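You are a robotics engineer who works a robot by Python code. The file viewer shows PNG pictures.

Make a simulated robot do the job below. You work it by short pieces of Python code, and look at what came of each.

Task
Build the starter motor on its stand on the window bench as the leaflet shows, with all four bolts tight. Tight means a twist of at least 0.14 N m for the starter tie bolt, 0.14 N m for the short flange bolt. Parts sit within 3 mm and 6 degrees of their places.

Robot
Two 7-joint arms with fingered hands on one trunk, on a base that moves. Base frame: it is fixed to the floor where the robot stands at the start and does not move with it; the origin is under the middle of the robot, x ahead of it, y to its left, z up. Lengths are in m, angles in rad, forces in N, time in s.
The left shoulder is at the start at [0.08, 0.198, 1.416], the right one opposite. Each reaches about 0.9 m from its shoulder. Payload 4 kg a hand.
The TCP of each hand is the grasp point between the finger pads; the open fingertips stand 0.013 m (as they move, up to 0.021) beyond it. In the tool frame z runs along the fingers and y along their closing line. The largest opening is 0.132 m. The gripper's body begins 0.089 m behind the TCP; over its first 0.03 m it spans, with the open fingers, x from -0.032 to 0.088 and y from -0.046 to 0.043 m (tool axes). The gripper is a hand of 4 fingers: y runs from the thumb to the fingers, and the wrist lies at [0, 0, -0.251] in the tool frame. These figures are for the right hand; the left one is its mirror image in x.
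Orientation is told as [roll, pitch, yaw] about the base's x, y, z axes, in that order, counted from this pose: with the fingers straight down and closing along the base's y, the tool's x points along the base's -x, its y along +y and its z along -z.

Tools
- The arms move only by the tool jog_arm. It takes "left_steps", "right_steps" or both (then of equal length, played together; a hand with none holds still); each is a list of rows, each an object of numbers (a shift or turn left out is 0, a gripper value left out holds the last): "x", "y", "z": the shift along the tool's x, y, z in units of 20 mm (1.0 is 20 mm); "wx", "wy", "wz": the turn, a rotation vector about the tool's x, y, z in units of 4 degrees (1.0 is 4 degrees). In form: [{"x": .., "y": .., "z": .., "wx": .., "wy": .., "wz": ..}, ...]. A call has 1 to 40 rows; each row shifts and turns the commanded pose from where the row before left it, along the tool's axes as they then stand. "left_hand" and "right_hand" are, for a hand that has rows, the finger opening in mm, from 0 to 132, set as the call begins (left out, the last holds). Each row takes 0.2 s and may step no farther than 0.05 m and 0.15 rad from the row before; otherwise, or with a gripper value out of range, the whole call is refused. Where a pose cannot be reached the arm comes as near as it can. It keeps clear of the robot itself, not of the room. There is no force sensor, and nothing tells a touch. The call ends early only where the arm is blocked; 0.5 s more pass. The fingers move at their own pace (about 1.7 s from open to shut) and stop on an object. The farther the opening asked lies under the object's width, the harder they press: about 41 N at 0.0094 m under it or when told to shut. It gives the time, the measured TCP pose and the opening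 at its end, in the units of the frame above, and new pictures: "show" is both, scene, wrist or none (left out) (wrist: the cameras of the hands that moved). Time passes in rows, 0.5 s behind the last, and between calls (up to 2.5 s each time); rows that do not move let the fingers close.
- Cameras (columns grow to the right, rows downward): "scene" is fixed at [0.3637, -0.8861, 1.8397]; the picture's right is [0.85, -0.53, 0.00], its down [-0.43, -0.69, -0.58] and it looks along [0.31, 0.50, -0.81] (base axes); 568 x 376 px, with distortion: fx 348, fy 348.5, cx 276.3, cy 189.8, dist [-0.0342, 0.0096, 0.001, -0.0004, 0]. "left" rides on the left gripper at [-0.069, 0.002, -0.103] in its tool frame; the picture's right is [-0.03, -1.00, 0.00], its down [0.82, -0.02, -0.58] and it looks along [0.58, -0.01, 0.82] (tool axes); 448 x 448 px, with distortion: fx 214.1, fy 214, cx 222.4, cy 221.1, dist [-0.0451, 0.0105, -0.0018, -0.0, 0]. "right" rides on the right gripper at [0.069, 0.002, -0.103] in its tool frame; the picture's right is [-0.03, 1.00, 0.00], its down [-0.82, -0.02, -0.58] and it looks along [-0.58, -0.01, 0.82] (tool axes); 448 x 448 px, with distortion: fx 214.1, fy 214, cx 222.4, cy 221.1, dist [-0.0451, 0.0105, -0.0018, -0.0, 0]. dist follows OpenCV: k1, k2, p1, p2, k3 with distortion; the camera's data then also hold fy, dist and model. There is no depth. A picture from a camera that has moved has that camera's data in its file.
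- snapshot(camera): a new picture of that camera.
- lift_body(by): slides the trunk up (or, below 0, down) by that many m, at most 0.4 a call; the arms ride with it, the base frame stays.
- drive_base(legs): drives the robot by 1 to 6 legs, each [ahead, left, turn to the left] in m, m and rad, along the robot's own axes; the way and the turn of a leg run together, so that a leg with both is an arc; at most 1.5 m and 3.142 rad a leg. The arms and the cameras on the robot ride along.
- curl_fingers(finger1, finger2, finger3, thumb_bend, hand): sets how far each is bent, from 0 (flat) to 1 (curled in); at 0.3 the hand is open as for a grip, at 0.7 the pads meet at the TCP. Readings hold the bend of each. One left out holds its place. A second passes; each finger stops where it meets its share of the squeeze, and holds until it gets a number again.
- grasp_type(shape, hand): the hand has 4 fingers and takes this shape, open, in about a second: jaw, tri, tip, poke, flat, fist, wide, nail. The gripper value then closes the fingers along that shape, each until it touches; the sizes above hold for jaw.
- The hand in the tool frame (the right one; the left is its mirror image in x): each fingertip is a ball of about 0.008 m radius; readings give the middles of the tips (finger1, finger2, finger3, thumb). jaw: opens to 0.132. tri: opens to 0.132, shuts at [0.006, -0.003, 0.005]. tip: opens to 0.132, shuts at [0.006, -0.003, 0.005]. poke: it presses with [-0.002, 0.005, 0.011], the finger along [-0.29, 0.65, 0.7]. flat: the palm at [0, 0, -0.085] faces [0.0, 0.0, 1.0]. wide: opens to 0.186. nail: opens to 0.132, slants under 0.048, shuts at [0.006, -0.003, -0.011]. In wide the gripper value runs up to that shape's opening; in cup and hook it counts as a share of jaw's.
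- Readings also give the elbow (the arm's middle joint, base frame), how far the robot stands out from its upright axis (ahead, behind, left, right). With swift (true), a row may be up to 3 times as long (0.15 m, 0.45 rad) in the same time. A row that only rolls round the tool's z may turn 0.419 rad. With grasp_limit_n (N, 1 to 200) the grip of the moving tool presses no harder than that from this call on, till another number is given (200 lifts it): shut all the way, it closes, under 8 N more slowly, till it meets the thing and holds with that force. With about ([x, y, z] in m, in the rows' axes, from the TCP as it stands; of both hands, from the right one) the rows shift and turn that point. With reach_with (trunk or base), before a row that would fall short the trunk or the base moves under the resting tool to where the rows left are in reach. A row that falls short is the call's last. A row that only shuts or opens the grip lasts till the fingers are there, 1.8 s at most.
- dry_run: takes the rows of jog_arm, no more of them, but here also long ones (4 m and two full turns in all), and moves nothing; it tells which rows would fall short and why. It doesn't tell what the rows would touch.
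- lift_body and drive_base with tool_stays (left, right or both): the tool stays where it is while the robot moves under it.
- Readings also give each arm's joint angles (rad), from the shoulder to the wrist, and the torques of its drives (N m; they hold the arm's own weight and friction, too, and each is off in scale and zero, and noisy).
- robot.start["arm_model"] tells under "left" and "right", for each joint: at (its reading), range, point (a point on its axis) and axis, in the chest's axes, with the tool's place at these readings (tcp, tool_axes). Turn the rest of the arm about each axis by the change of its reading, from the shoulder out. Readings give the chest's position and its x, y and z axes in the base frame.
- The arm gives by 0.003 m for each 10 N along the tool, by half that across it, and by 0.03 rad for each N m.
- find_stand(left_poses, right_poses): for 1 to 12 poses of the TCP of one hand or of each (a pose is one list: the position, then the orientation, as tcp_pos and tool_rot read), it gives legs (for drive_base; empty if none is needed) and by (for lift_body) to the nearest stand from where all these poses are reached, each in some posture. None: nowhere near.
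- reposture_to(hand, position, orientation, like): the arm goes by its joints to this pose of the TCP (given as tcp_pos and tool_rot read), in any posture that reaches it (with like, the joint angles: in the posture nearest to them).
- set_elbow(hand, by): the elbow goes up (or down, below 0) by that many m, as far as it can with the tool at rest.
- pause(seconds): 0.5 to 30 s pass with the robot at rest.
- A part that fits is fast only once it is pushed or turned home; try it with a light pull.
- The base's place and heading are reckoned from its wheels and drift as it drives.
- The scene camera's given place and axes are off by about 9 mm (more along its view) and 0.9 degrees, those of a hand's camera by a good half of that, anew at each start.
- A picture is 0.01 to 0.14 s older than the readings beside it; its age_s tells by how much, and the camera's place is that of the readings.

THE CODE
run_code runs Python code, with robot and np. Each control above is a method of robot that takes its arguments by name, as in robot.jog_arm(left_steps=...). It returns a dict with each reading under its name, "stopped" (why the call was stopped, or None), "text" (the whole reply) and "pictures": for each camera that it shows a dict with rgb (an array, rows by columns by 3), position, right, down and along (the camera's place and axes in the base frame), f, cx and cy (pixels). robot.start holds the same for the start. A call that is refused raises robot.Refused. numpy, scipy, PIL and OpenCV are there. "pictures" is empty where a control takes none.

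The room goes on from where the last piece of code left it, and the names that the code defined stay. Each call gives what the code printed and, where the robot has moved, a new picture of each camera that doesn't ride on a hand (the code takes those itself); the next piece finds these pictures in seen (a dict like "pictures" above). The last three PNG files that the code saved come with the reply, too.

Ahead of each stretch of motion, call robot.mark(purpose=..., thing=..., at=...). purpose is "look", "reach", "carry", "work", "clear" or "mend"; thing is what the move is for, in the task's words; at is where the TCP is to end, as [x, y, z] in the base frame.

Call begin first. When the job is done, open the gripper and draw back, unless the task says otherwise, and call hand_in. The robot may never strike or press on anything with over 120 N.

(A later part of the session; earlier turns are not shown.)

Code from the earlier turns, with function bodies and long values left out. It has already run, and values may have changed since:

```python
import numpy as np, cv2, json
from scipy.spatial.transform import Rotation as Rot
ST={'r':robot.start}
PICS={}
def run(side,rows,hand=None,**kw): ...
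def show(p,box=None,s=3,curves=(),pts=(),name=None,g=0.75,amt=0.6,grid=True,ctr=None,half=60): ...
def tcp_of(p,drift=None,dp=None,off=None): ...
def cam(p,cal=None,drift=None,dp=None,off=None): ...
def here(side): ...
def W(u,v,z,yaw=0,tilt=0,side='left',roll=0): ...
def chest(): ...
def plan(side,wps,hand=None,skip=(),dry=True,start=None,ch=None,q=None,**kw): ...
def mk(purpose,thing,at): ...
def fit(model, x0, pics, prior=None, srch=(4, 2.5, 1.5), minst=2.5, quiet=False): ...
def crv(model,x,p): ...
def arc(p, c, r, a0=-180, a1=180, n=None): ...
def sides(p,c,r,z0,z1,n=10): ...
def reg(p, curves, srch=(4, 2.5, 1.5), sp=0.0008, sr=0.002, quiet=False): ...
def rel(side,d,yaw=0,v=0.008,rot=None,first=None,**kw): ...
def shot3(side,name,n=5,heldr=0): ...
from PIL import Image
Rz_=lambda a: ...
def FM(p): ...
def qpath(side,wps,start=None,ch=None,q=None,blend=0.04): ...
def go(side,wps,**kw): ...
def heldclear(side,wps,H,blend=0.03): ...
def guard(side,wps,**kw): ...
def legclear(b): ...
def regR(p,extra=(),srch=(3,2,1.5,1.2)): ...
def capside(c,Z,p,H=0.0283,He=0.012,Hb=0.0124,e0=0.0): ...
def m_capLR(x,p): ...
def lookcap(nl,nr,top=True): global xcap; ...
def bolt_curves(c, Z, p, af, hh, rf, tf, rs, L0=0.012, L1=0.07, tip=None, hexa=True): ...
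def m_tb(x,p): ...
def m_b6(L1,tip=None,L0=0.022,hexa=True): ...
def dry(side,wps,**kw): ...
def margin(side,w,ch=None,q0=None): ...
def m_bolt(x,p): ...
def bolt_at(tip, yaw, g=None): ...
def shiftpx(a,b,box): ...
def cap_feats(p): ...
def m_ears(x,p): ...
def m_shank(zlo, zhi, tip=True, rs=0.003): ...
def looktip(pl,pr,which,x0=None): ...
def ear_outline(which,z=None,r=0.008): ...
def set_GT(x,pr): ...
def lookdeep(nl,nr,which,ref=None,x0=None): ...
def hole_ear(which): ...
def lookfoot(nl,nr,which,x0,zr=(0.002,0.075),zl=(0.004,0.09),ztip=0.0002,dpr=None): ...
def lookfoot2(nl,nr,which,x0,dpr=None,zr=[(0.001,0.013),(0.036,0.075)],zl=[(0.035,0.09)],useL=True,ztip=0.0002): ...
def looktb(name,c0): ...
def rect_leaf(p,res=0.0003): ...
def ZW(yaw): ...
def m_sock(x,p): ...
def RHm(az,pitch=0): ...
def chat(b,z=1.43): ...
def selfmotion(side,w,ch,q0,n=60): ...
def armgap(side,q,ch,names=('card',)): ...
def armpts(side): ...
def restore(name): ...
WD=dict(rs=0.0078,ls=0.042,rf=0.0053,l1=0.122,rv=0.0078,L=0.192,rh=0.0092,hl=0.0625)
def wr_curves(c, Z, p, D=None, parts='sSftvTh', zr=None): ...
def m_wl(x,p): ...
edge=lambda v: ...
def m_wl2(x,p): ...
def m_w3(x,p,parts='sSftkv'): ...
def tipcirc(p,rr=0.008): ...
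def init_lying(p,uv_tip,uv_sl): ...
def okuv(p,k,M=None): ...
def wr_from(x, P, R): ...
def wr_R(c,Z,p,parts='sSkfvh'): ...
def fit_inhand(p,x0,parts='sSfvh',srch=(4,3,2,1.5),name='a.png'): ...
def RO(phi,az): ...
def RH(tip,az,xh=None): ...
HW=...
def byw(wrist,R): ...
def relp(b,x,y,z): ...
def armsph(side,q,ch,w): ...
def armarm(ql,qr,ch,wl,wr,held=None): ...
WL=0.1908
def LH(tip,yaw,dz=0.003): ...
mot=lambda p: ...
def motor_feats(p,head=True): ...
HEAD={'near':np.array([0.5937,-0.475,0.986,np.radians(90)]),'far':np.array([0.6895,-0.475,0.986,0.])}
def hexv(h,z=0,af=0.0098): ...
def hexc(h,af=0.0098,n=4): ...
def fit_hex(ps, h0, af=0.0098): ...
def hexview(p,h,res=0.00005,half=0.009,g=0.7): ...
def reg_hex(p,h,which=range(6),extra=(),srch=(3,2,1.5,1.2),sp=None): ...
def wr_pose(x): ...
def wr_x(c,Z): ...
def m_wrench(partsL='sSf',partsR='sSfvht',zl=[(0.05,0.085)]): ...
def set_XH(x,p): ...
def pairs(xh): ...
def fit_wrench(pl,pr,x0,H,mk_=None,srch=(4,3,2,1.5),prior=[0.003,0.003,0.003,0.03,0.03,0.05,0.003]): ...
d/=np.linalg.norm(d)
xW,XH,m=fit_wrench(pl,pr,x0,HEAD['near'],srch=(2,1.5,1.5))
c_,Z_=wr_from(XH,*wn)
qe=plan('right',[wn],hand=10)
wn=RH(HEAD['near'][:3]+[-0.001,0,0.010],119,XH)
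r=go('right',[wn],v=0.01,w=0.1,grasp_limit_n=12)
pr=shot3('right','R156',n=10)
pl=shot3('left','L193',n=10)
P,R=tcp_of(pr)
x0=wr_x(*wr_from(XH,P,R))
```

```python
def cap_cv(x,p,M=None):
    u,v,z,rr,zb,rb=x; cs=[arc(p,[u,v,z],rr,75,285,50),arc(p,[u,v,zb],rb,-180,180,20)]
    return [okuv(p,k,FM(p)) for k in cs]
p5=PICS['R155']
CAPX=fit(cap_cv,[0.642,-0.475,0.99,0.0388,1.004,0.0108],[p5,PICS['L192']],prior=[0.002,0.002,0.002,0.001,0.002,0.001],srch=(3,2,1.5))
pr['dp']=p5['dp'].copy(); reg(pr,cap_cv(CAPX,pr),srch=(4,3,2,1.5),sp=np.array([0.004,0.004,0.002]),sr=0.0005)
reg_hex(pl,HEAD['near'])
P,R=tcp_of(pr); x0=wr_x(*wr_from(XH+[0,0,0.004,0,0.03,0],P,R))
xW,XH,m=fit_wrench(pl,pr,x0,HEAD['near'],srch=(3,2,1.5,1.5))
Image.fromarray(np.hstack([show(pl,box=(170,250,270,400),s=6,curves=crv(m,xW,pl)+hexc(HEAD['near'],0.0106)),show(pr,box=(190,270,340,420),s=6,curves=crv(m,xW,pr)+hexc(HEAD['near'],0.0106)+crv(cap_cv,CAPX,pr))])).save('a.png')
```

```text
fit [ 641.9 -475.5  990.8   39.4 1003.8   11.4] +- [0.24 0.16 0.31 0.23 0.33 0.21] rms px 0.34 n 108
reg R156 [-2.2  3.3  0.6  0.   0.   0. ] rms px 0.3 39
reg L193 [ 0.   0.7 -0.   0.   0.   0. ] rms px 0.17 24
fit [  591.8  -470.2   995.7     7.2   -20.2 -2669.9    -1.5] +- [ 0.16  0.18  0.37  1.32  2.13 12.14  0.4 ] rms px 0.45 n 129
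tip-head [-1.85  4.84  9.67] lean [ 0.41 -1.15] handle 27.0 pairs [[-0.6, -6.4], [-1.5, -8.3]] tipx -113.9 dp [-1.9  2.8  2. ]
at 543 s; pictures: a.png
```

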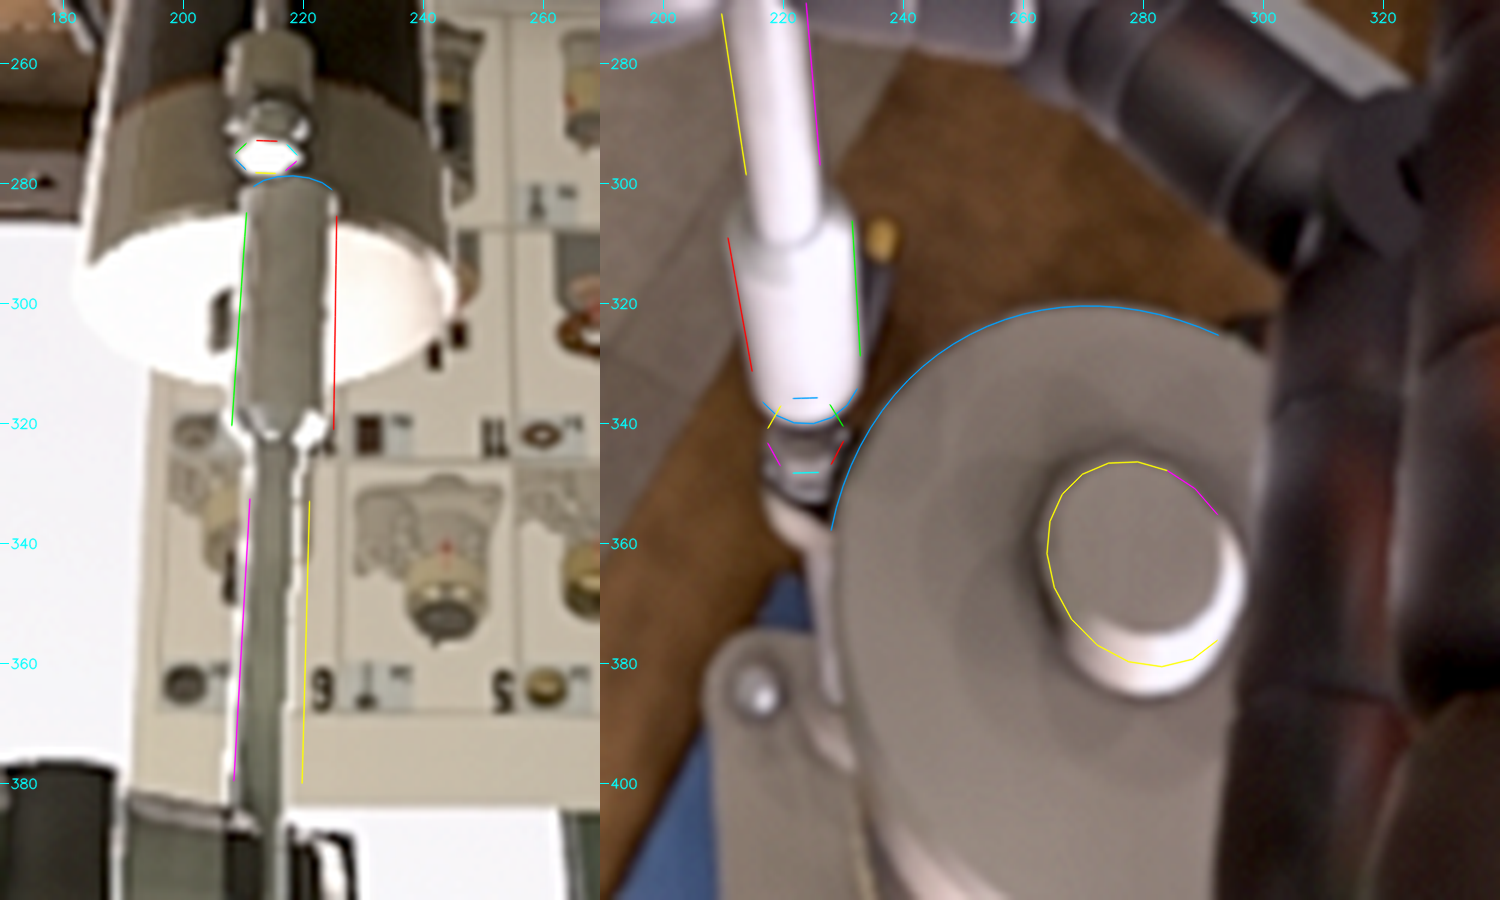

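```python
def aim(xW,tip,ang=None,k=1.0):
    c,Z=wr_pose(xW); P,R=here('right'); Q=Rot.from_rotvec(k*np.cross(Z[:,2],[0,0,1])).as_matrix()
    if ang is not None: Q=Rz_((np.radians(ang)-xW[5]+np.pi/6)%(np.pi/3)-np.pi/6)@Q
    return (np.array(tip)+Q@(P-c),Q@R)
xW[1]-=0.0007
wn=aim(xW,HEAD['near'][:3]+[-0.0004,0.0004,0.006],29); print((wn[0]-here('right')[0])*1000)
r=go('right',[wn],v=0.003,w=0.05); print(r['right_fingertips'])
```

```text
[ 0.3789 -1.5421 -3.8114]
right 4 rows; at [ 0.5912 -0.4692  1.1038] err mm [ 0.8 -2.  -1.8] deg [ 0.08  0.02 -0.21] grip 0.0067 q [0.136, 0.185, 0.77, 0.468, 2.311, -2.286, 0.688] t 544.5
[[0.0178, 0.0107, -0.012], [-0.0179, 0.0082, -0.0102], [-0.0185, -0.0105, -0.011], [0.0174, -0.0139, -0.0115]]
at 544 s; pictures: scene
```

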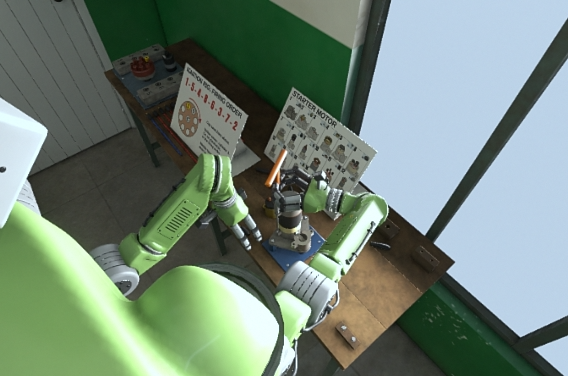

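```python
def m_wrench2(kL=0.84):
    def m(x,p):
        c,Z=wr_pose(x)
        if p['side']=='right': return wr_R(c,Z,p,'sSfvht')
        D=dict(WD); D['rs']*=kL; D['rf']*=0.72
        return [okuv(p,k,FM(p)) for k in wr_curves(c,Z,p,D,'sf',zr=[(0.052,0.085)])+wr_curves(c,Z,p,WD,'S')]
    return m
def looksock(nl,nr,which,refl,refr,hexl=range(6)):
    global XH
    pr=shot3('right',nr,n=10); pl=shot3('left',nl,n=10); pl['dp']=PICS[refl]['dp'].copy(); pr['dp']=PICS[refr]['dp'].copy(); H=HEAD[which]
    reg(pr,cap_cv(CAPX,pr),srch=(3,2,1.5),sp=np.array([0.004,0.004,0.002]),sr=0.0005); pr['dp'][2]=pr['dp'][2]
    if hexl is not None: reg_hex(pl,H,hexl,srch=(1.5,1.2))
    P,R=tcp_of(pr); x0=wr_x(*wr_from(XH,P,R)); m=m_wrench2()
    x,XH,m=fit_wrench(pl,pr,x0,H,m,srch=(3,2,1.5,1.2))
    Image.fromarray(np.hstack([show(pl,ctr=H[:3]+[0,0,0.012],half=35,s=13,curves=crv(m,x,pl)+hexc(H,0.0106)),show(pr,ctr=H[:3]+[0,0,0.012],half=35,s=13,curves=crv(m,x,pr)+hexc(H,0.0106)+crv(cap_cv,CAPX,pr))])).save('b.png')
    return x,pl,pr
xW,pl,pr=looksock('L194','R157','near','L193','R156',hexl=[0,1,2,3])
Image.fromarray(np.hstack([show(PICS[n],box=(160,170,280,360),s=5,g=0.75) for n in ('R156','R157')])).save('a.png')
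```

```text
reg R157 [-1.5  2.3  0.2 -0.   0.   0. ] rms px 0.39 40
reg L194 [ 0.3  0.2  0.  -0.  -0.   0. ] rms px 0.23 14
fit [  594.   -475.1   991.5    -3.9     4.7 -2633.3    -1.3] +- [ 0.19  0.22  0.42  1.71  2.51 12.3   0.46] rms px 0.44 n 124
tip-head [ 0.28 -0.12  5.5 ] lean [-0.22  0.27] handle 29.1 pairs [[-0.6, -7.2], [-1.5, -8.9]] tipx -114.0 dp [-1.2  1.9  1.4]
at 544 s; pictures: b.png, a.png
```

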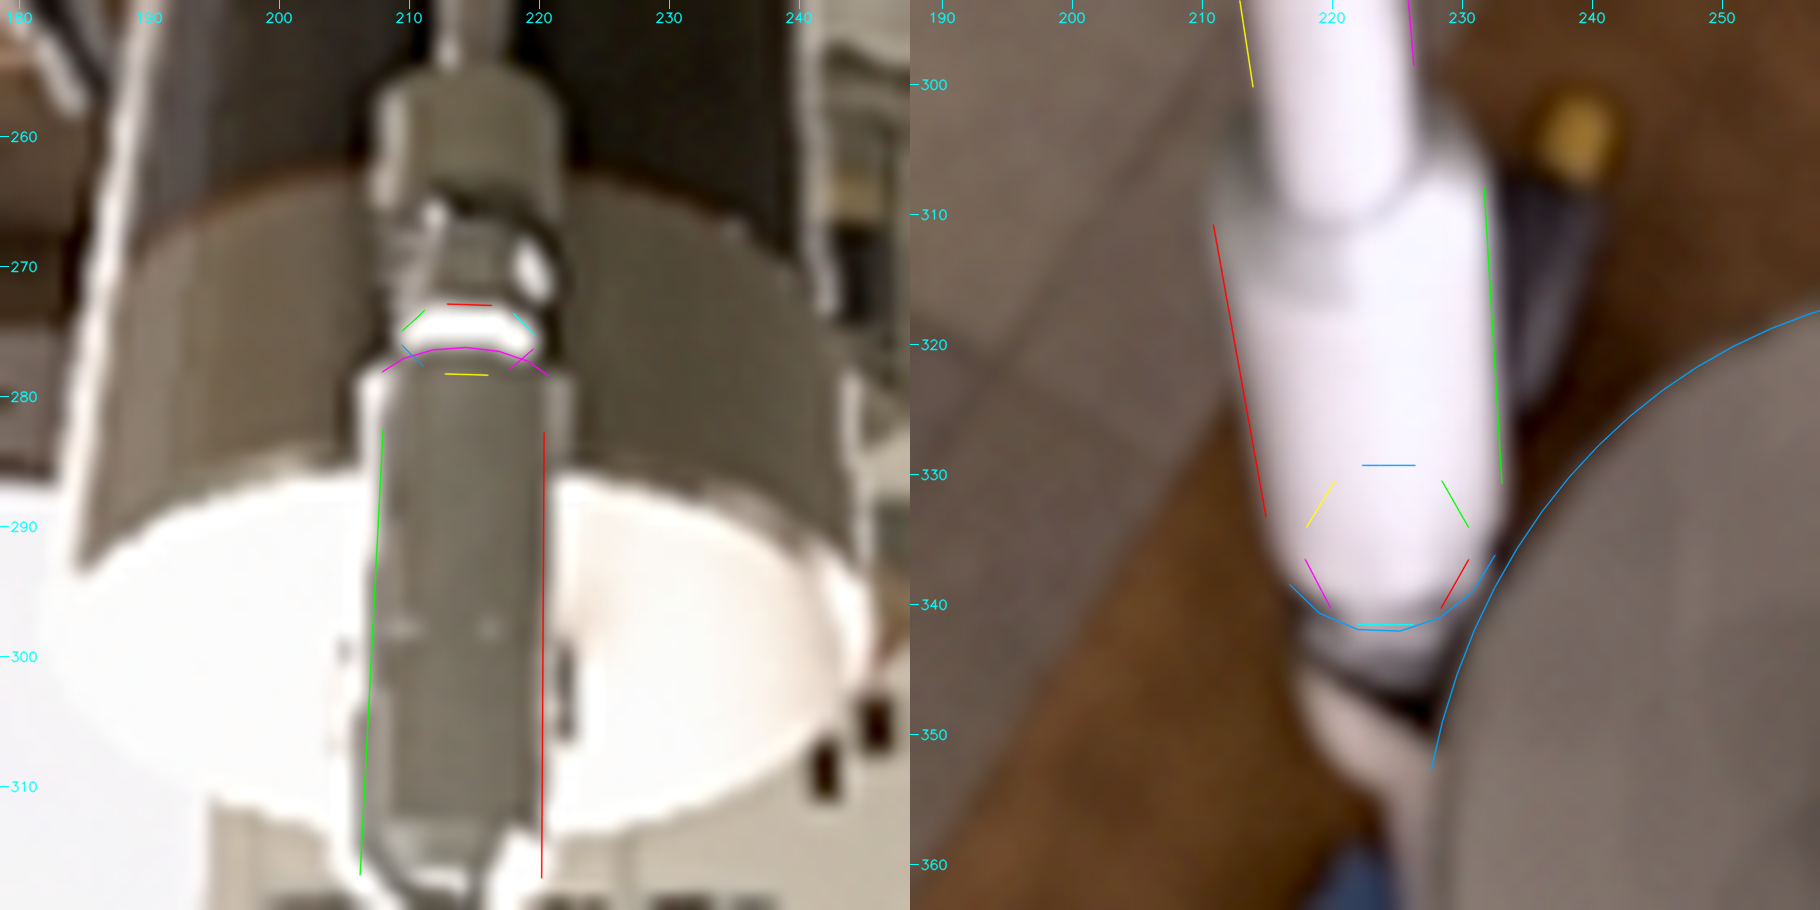

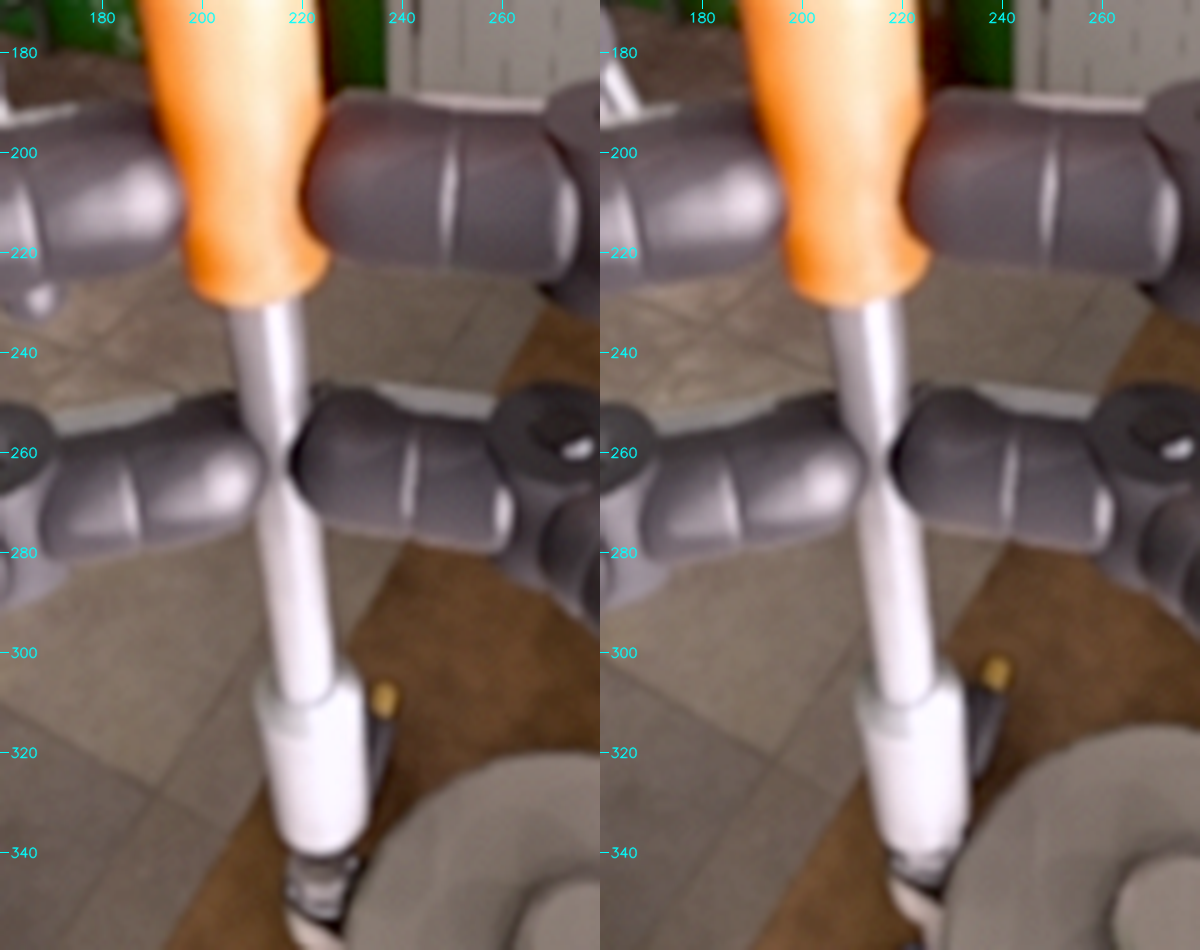

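```python
XH=set_XH(xW,pr); print(ST['r']['right_joint torques'])
r=rel('right',[-0.0001,0.0001,-0.009],v=0.0015); print(r['right_joint torques'],r['right_fingertips'])
```

```text
[-0.46, 15.63, 11.94, 5.76, 1.49, 0.95, 0.04]
right 9 rows; at [ 0.5925 -0.4705  1.0939] err mm [ 2.3 -3.4 -2.3] deg [ 0.06 -0.04 -0.11] grip 0.0068 q [0.136, 0.201, 0.74, 0.456, 2.302, -2.283, 0.658] t 546.3
[-0.58, 14.89, 11.62, 5.7, 1.41, 0.75, 0.1] [[0.0178, 0.0107, -0.012], [-0.0179, 0.0082, -0.0102], [-0.0185, -0.0105, -0.011], [0.0174, -0.0139, -0.0115]]
at 546 s; pictures: scene
```

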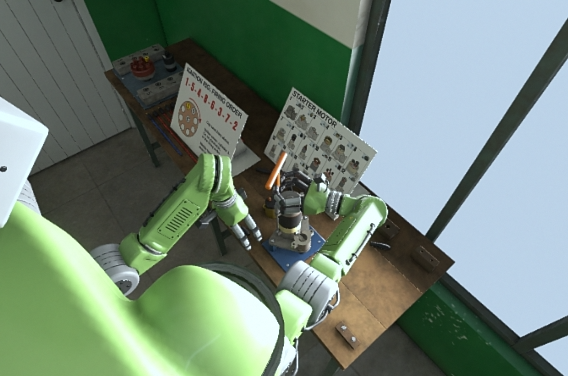

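```python
pr=shot3('right','R158',n=10); pl=shot3('left','L195',n=10); pl['dp']=PICS['L194']['dp'].copy(); pr['dp']=PICS['R157']['dp'].copy(); H=HEAD['near']
P,R=tcp_of(pr); x0=wr_x(*wr_from(XH,P,R)); print((x0[:3]-H[:3])*1000)
Image.fromarray(np.hstack([show(p,ctr=H[:3]+[0,0,0.005],half=25,s=12,curves=hexc(H,0.0106)+wr_curves(*wr_pose(x0),p,WD,'sS')*(p is pl)) for p in (PICS['L194'],pl)]+[show(pr,ctr=H[:3]+[0,0,0.005],half=25,s=12)])).save('b.png')
Image.fromarray(np.hstack([show(PICS[n],box=(160,170,280,360),s=5,g=0.75) for n in ('R157','R158')])).save('a.png')
```

```text
[ 1.6275 -1.3336 -4.4169]
at 546 s; pictures: b.png, a.png
```

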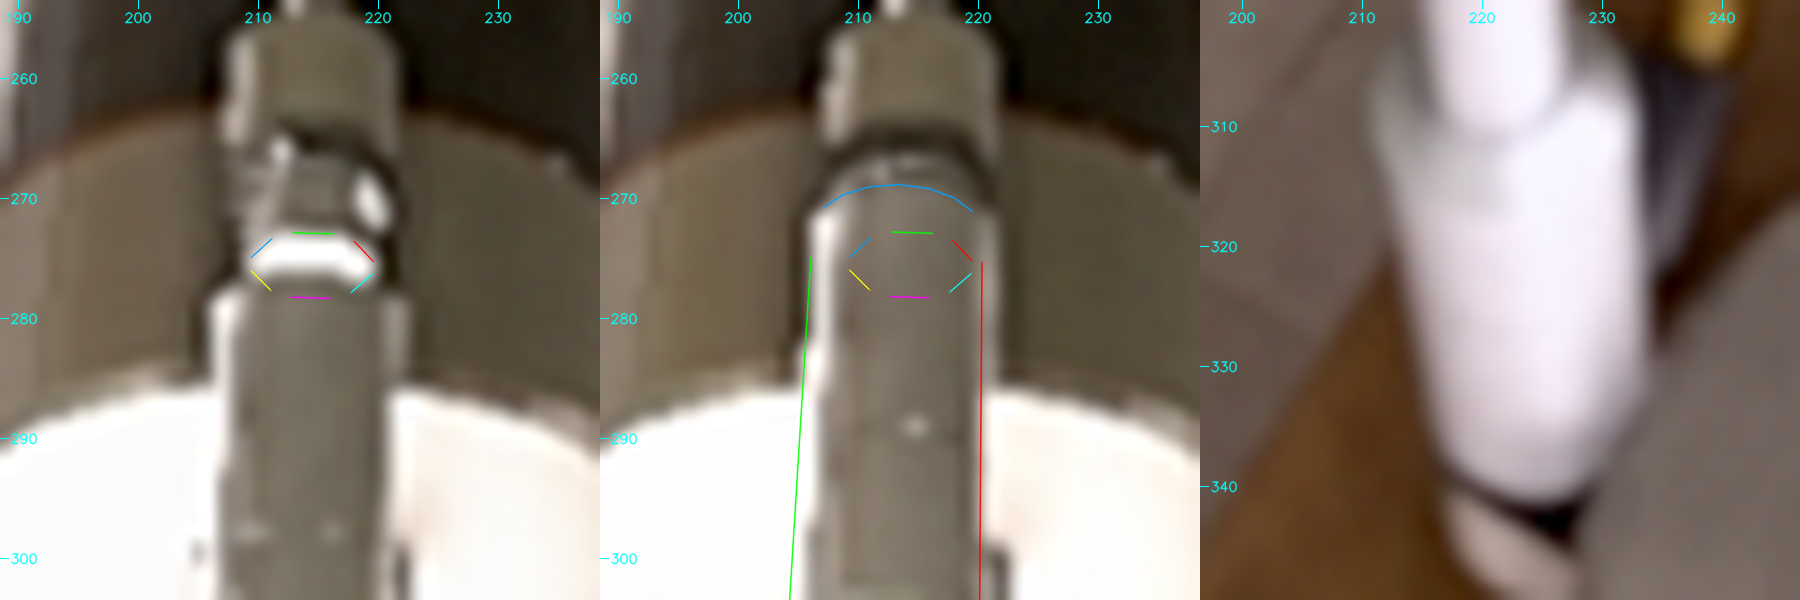

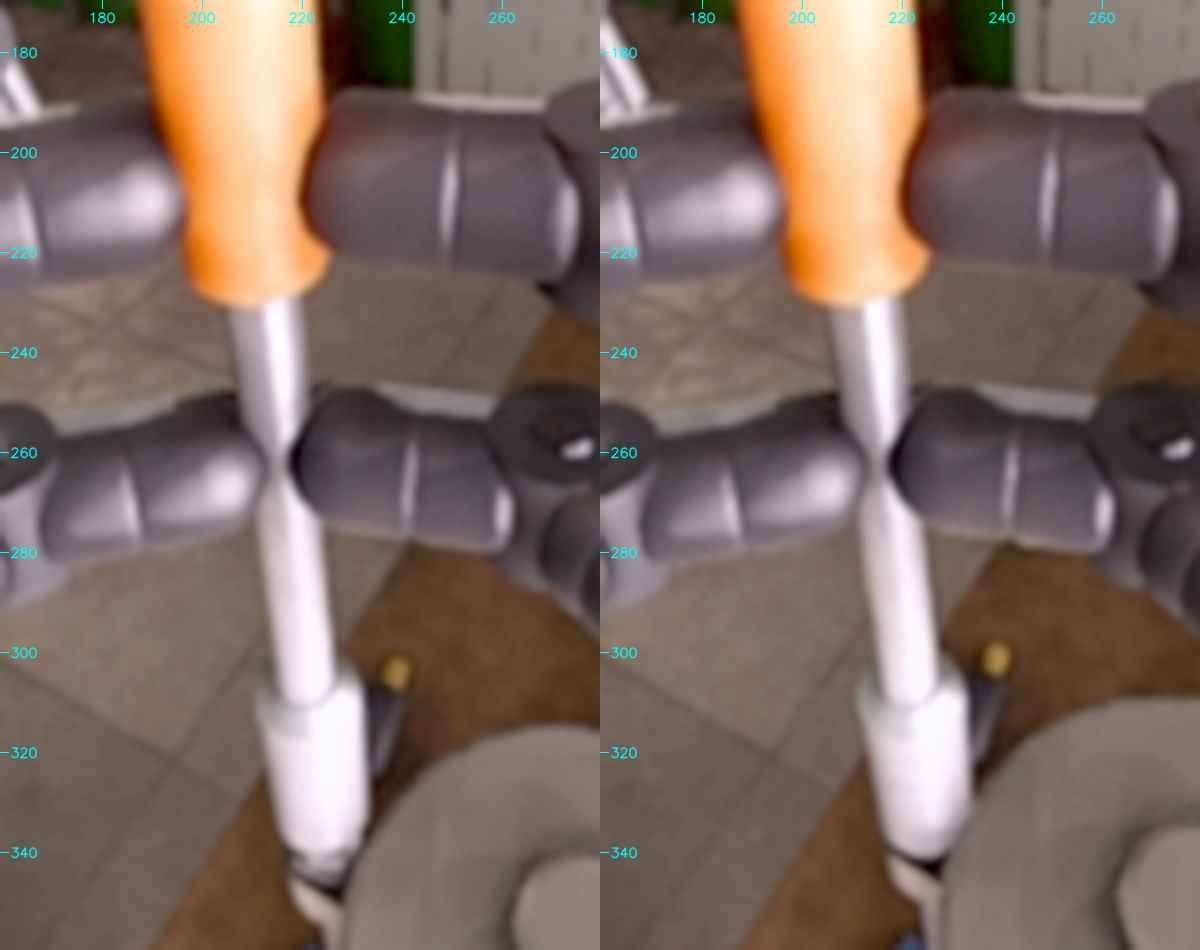

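```python
reg(pr,cap_cv(CAPX,pr),srch=(3,2,1.5),sp=np.array([0.004,0.004,0.002]),sr=0.0005); P,R=tcp_of(pr); xE=wr_x(*wr_from(XH,P,R)); print(xE)
c,Z=wr_pose(xE); HC=c+WL*Z[:,2]; print('handle centre',HC)
def held_world(side='right'):
    P,R=here(side); return np.c_[HW[:,:3]@R.T+P,HW[:,3]]
qR=np.array(ST['r']['right_joint angles'])
lw=[W(0.495,-0.40,1.075,8,12,'left'),W(0.565,-0.385,1.175,20,8,'left'),W(0.592,-0.435,1.212,27,1,'left'),W(HC[0],HC[1],HC[2]+0.032,29,0,'left')]
print([margin('left',w)[0] for w in lw],guard('left',lw,blend=0.03)); plan('left',lw,hand=40,blend=0.03); Q=qpath('left',lw,blend=0.03)
ws=np.maximum(0.04,0.11-0.078*0.2*np.arange(len(Q))*0.25)
print([armarm(k,qR,chest(),w_,0.01,HW) for k,w_ in zip(Q[::2],ws[::2])]); print(Q[-1].round(2))
```

```text
reg R158 [-2.4  3.5  0.3  0.   0.   0. ] rms px 0.36 34
[ 0.5942 -0.4746  0.9805 -0.0045  0.0036 -2.6352]
handle centre [ 0.5934 -0.4739  1.1713]
[np.float64(0.4), np.float64(0.163), np.float64(0.137), np.float64(0.144)] 0.131
left 10 rows; every row is in reach | close: {} of 32 | ik 0.0003 [-0.46  0.35  1.42  0.29  1.85  2.86  0.81]
[0.054, 0.053, 0.049, 0.046, 0.044, 0.041, 0.032, 0.027, 0.026, 0.028, 0.025, 0.02, 0.016, 0.013, 0.014, 0.018]
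[-0.46  0.35  1.42  0.29  1.85  2.86  0.81]
at 546 s; pictures: scene
```

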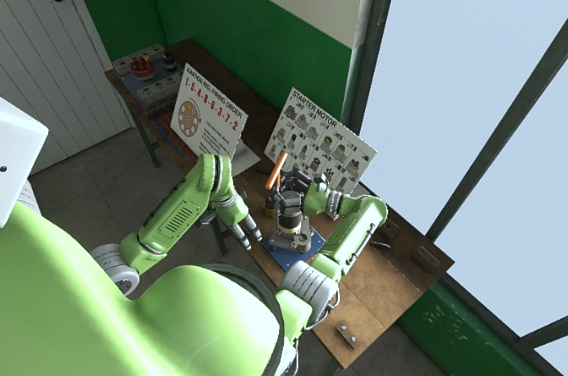

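```python
lw=[W(0.495,-0.395,1.075,8,12,'left'),W(0.565,-0.375,1.18,20,8,'left'),W(0.592,-0.43,1.217,27,1,'left'),W(HC[0],HC[1],HC[2]+0.032,29,0,'left')]
t_=dry('left',lw,blend=0.03,v=0.03); print(t_); assert 'every row' in t_
mk('reach','socket wrench handle',HC+[0,0,0.003])
r=go('left',lw,hand=40,blend=0.03,v=0.03,grasp_limit_n=12)
```

```text
every row is in reach
left 13 rows; at [ 0.5933 -0.4765  1.201 ] err mm [-0.1 -2.6 -2.3] deg [ 0.27  0.25 -0.07] grip 0.0388 q [-0.456, 0.337, 1.424, 0.304, 1.819, 2.883, 0.792] t 549.9
at 550 s; pictures: scene
```

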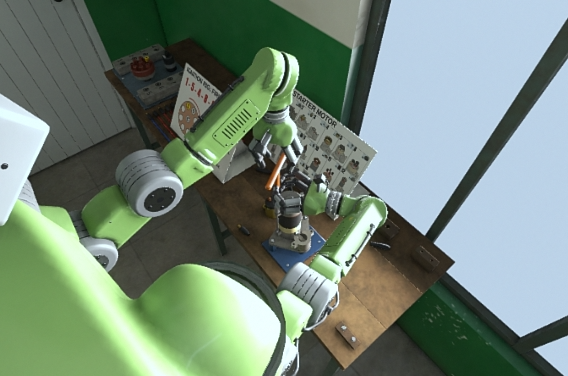

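```python
pl=shot3('left','L196',n=8); pr=shot3('right','R159',n=8); pr['dp']=PICS['R158']['dp'].copy()
def handle_cv(c,Z,p,ends=True):
    D=WD; o=Z.T@(cam(p)[0]-c); M=np.array([[0,0,1.],[1,0,0],[0,1,0]]); qh={'_o':M.T@o}; C=[]
    for a,b in ((-0.052,-0.028),(-0.008,0.008),(0.028,0.052)): C+=[k@M.T for k in sides(qh,[0,0,0],D['rh'],a,b,7)]
    if ends:
        sg=np.sign(o[0]); C+=[arc(qh,[0,0,-sg*0.0605],0.0068,-50,50,6)@M.T]; C+=[arc(qh,[0,0,sg*0.0605],0.0068,130,230,6)@M.T] if sg*o[0]>0.062 else []
    return [okuv(p,k@Z.T+c,FM(p)) for k in C]
def m_hd(x,p): return handle_cv(np.array(x[:3]),Rz_(x[3]),p)
x0=np.r_[HC,np.radians(29)]
xh_=fit(m_hd,x0,[pl],prior=[0.004,0.004,0.0015,0.05],srch=(6,4,3,2,1.5)); P,R=tcp_of(pl); print('handle in tool',(R.T@(xh_[:3]-P)*1000).round(1),np.degrees(xh_[3]))
Image.fromarray(np.hstack([show(pl,s=2,curves=crv(m_hd,xh_,pl)),show(pr,s=2)])).save('a.png')
```

```text
Traceback (most recent call last):
  File "code637", line 10, in <module>
    xh_=fit(m_hd,x0,[pl],prior=[0.004,0.004,0.0015,0.05],srch=(6,4,3,2,1.5)); P,R=tcp_of(pl); print('handle in tool',(R.T@(xh_[:3]-P)*1000).round(1),np.degrees(xh_[3]))
  File "code34", line 36, in fit
    so=least_squares(res,x,x_scale=0.001); x=so.x
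ValueError: operands could not be broadcast together with shapes (58,) (52,)
at 550 s; pictures: none, as the robot has not moved
```

```python
def handle_cv(c,Z,p,ends=True):
    D=WD; o=Z.T@(cam(p)[0]-c); M=np.array([[0,0,1.],[1,0,0],[0,1,0]]); qh={'_o':M.T@o}; C=[]
    for a,b in ((-0.052,-0.028),(-0.008,0.008),(0.028,0.052)): C+=[k@M.T for k in sides(qh,[0,0,0],D['rh'],a,b,7)]
    if ends:
        sg=np.sign(o[0]); C+=[arc(qh,[0,0,-sg*0.0610],0.0068,-50,50,6)@M.T,arc(qh,[0,0,sg*0.0610],0.0068,130,230,6)@M.T]
    return [okuv(p,k@Z.T+c,FM(p)) for k in C]
xh_=fit(m_hd,x0,[pl],prior=[0.004,0.004,0.0015,0.05],srch=(6,4,3,2,1.5)); P,R=tcp_of(pl); print('handle in tool',(R.T@(xh_[:3]-P)*1000).round(1),np.degrees(xh_[3]))
Image.fromarray(np.hstack([show(pl,s=2,curves=crv(m_hd,xh_,pl)),show(pr,s=2)])).save('a.png'); print([l for l in ST['r']['text'].split('\n') if 'allow' in l or 'trunk' in l])
```

```text
fit [ 594.5 -477.9 1170.3  529.2] +- [0.14 0.1  0.43 2.37] rms px 0.29 n 51
handle in tool [ 0.4  2.  30.7] 30.319075997374448
["left joints allow a turn about the tool's z of: [4.014, -2.094]", 'trunk travel left (down, up): [-0.833, 0.007]']
at 550 s; pictures: a.png
```

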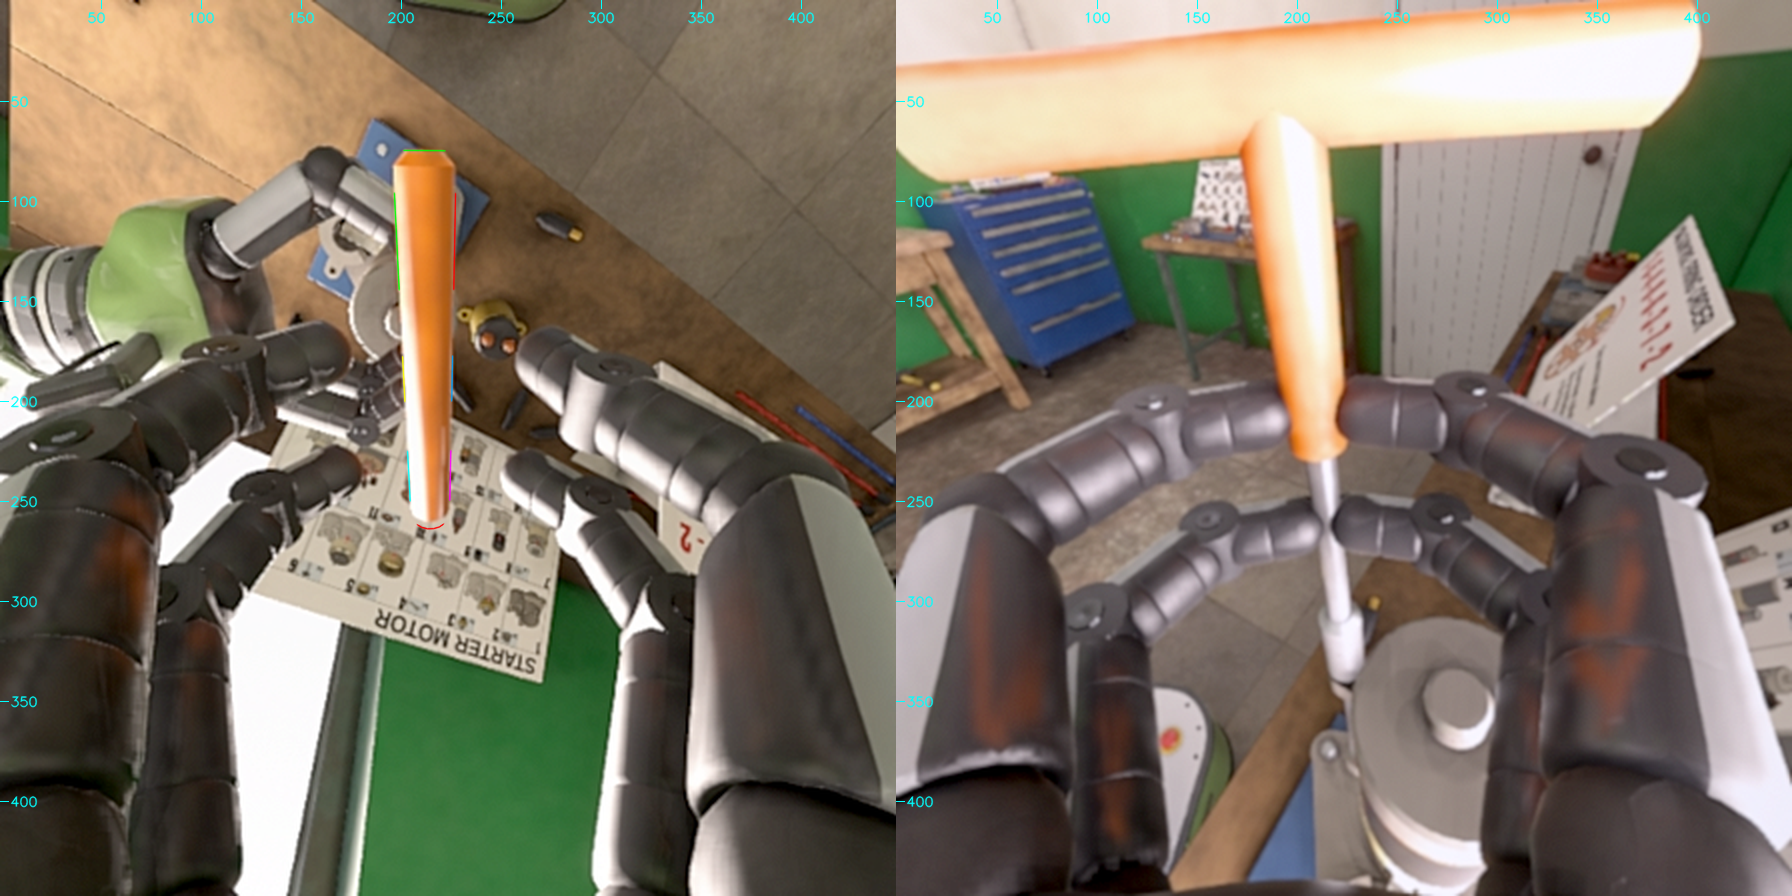

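```python
wl0=W(xh_[0],xh_[1],xh_[2]+0.0035,np.degrees(xh_[3]),0,'left')
Q=qpath('left',[wl0]); print('gap to right arm',armarm(Q[-1],qR,chest(),0.04,0.01))
r=go('left',[wl0],hand=30,v=0.008); print(r['left_joint torques'],r['right_joint torques'])
```

```text
gap to right arm 0.021
left 6 rows; at [ 0.5942 -0.4765  1.1779] err mm [-0.3  1.4  4. ] deg [-0.27 -0.25  0.12] grip 0.0291 q [-0.45, 0.281, 1.414, 0.335, 1.972, 2.73, 0.96] t 551.5
[-0.26, 19.24, 13.63, 4.38, -0.04, -0.05, 0.06] [-0.54, 14.7, 11.58, 5.71, 1.42, 0.76, 0.13]
at 552 s; pictures: scene
```

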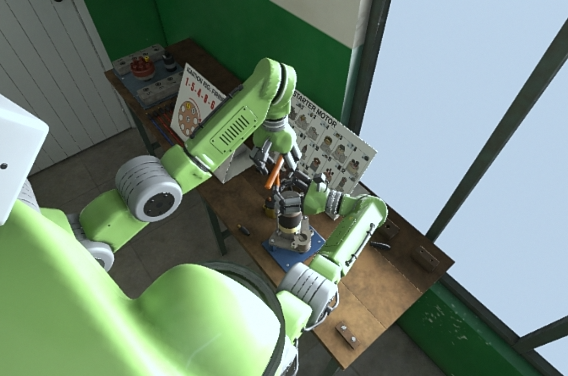

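```python
def lookhandle(name,x0,sv=True):
    pl=shot3('left',name,n=6); xh=fit(m_hd,x0,[pl],prior=[0.004,0.004,0.002,0.05],srch=(6,4,3,2,1.5),quiet=True); P,R=tcp_of(pl); t=R.T@(xh[:3]-P)
    a=R.T@Rz_(xh[3])[:,0]; ang=np.degrees(np.arctan(a[1]/a[0])); print(name,'handle in tool',(t*1000).round(1),'turn',ang.round(1),'tips y',(pl['tips'][:,1]*1000).round(1),'z',(pl['tips'][:,2]*1000).round(1))
    return xh,t,ang,pl
xh_,t,ang,pl=lookhandle('L197',xh_); pr=shot3('right','R160',n=8); pr['dp']=PICS['R158']['dp'].copy()
Image.fromarray(np.hstack([show(pl,s=2,curves=crv(m_hd,xh_,pl)),show(pr,s=2)])).save('a.png')
```

```text
L197 handle in tool [-0.3  0.9  7.5] turn 0.1 tips y [ 22.8  21.5 -22.3 -22.9] z [4.6 4.4 4.8 5.3]
at 552 s; pictures: a.png
```

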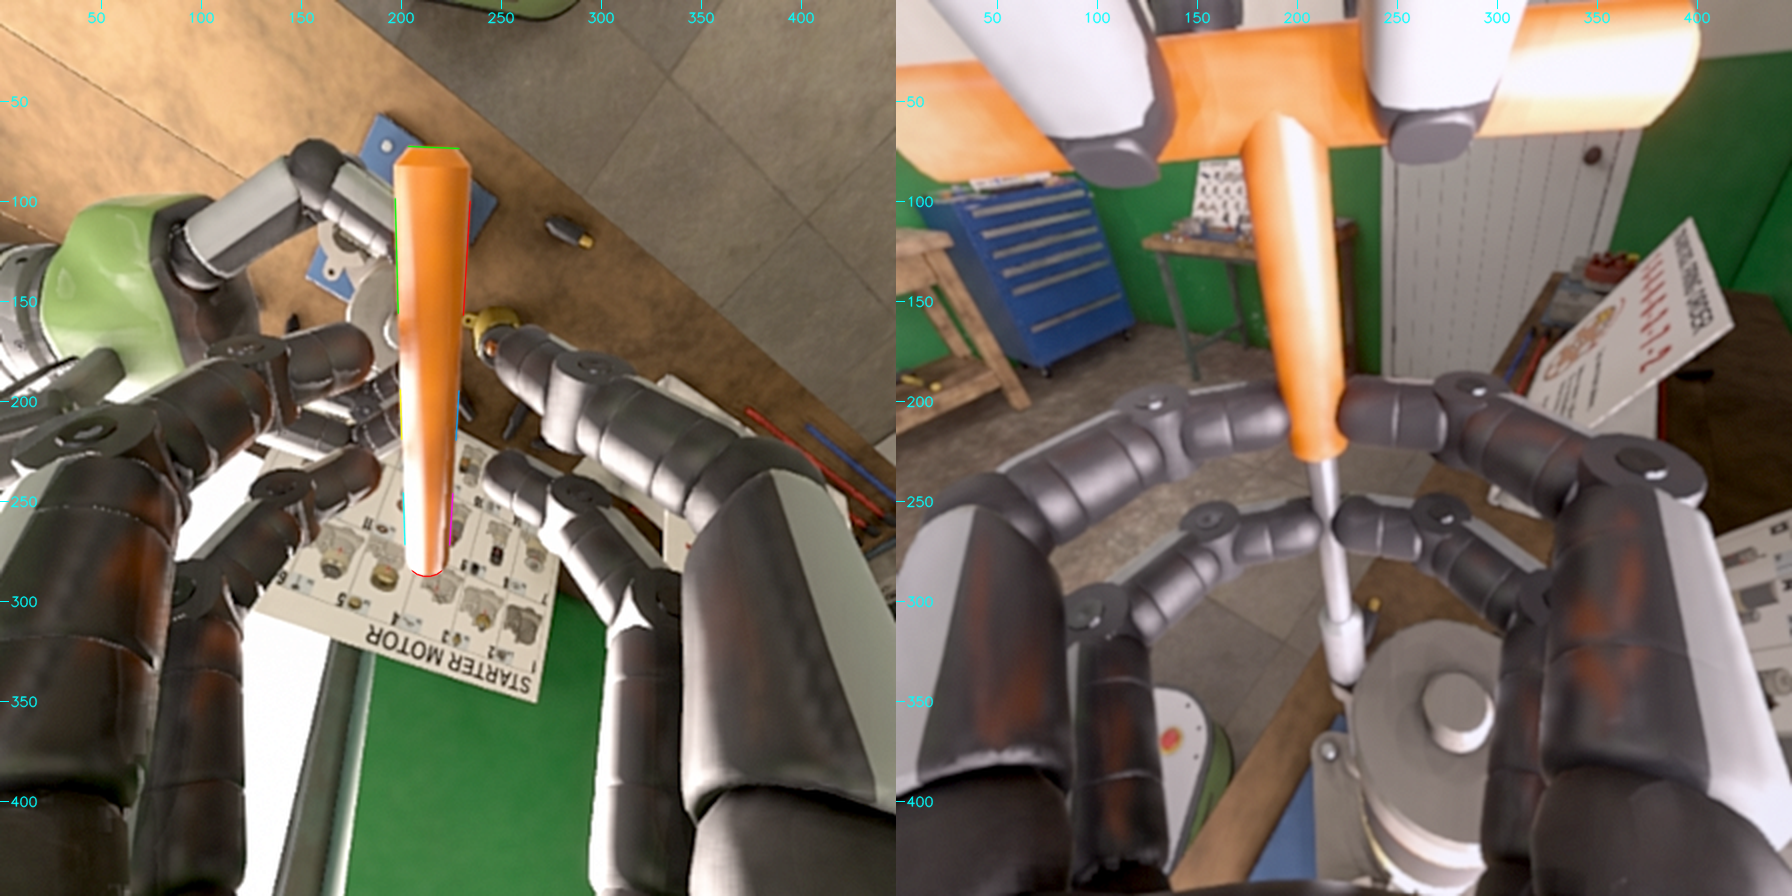

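```python
def trows(d=(0,0,0),n=1,wz=0): return [dict(x=d[0]/20/n,y=d[1]/20/n,z=d[2]/20/n,wz=wz/4/n) for i in range(n)]
def jl(rows,hand=None,**kw):
    r=run('left',rows,hand,**kw)
    if 'short' in r['text'].split('\n')[0]: print(r['text'].split('\n')[0])
    return r
r=jl(trows((0,0.6,5),2)); r=jl([{'z':0.}]*4,0,grasp_limit_n=12); print(r['left_fingertips'],r['left_grip_width'],r['left_joint torques'],r['t'])
```

```text
[[-0.0174, 0.0049, 0.0024], [0.0175, 0.0027, 0.0019], [0.0179, -0.001, 0.0023], [-0.0178, -0.0045, 0.0033]] 0.0018 [-0.18, 27.33, 19.84, 6.98, 0.05, 0.08, 0.05] 555.2
at 555 s; pictures: scene
```

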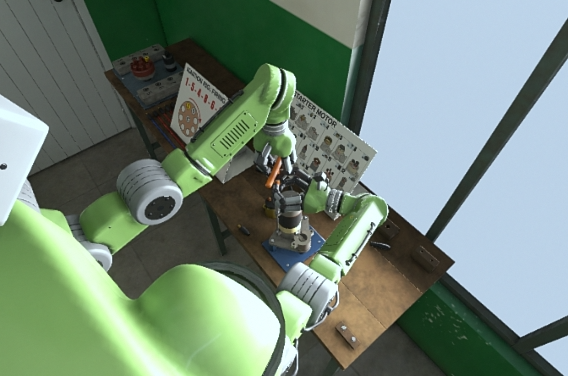

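```python
xh_,t,ang,pl=lookhandle('L198',xh_); pr=shot3('right','R161',n=8); pr['dp']=PICS['R158']['dp'].copy()
Image.fromarray(np.hstack([show(pl,s=2,curves=crv(m_hd,xh_,pl)),show(pr,s=2)])).save('a.png'); print(ST['r']['left_joint angles'],tcp_of(pl))
```

```text
L198 handle in tool [  1.3   1.1 -10.7] turn -1.4 tips y [ 4.9  2.7 -1.  -4.5] z [2.4 1.9 2.3 3.3]
[-0.45, 0.258, 1.386, 0.377, 1.99, 2.71, 0.977] (array([ 0.5935, -0.4764,  1.1664]), array([[ 0.8625,  0.506 ,  0.0005],
       [ 0.506 , -0.8625, -0.0066],
       [-0.0029,  0.0059, -1.    ]]))
at 555 s; pictures: a.png
```

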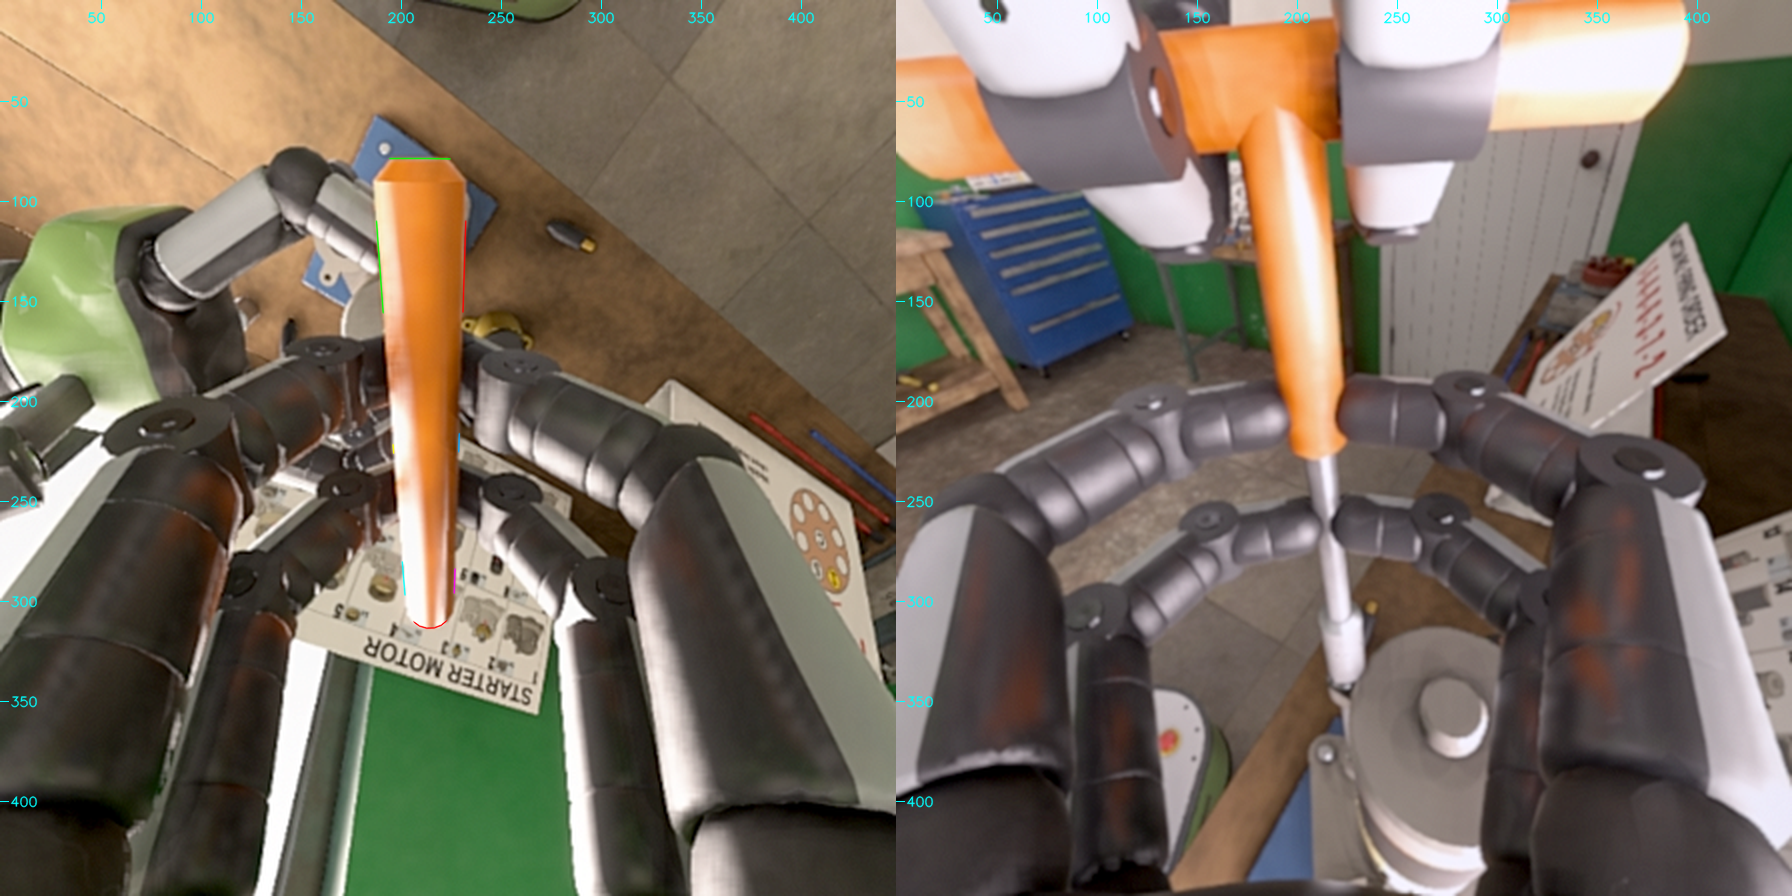

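```python
print(tcp_of(PICS['R160'])[0],tcp_of(PICS['R161'])[0],ST['r']['right_joint torques'],ST['r']['right_fingertips'])
Image.fromarray(np.hstack([show(PICS[n],box=(195,290,265,380),s=9,g=0.75) for n in ('R157','R160','R161')])).save('b.png')
Image.fromarray(np.hstack([show(PICS[n],box=(160,170,280,360),s=5,g=0.75) for n in ('R160','R161')])).save('a.png')
```

```text
[ 0.5902 -0.4668  1.0958] [ 0.5912 -0.4654  1.1   ] [-0.46, 10.07, 7.26, 3.44, -1.39, -0.6, 0.08] [[0.0181, 0.0106, -0.0119], [-0.0173, 0.0081, -0.0108], [-0.0185, -0.0105, -0.011], [0.0174, -0.0139, -0.0115]]
at 555 s; pictures: b.png, a.png
```

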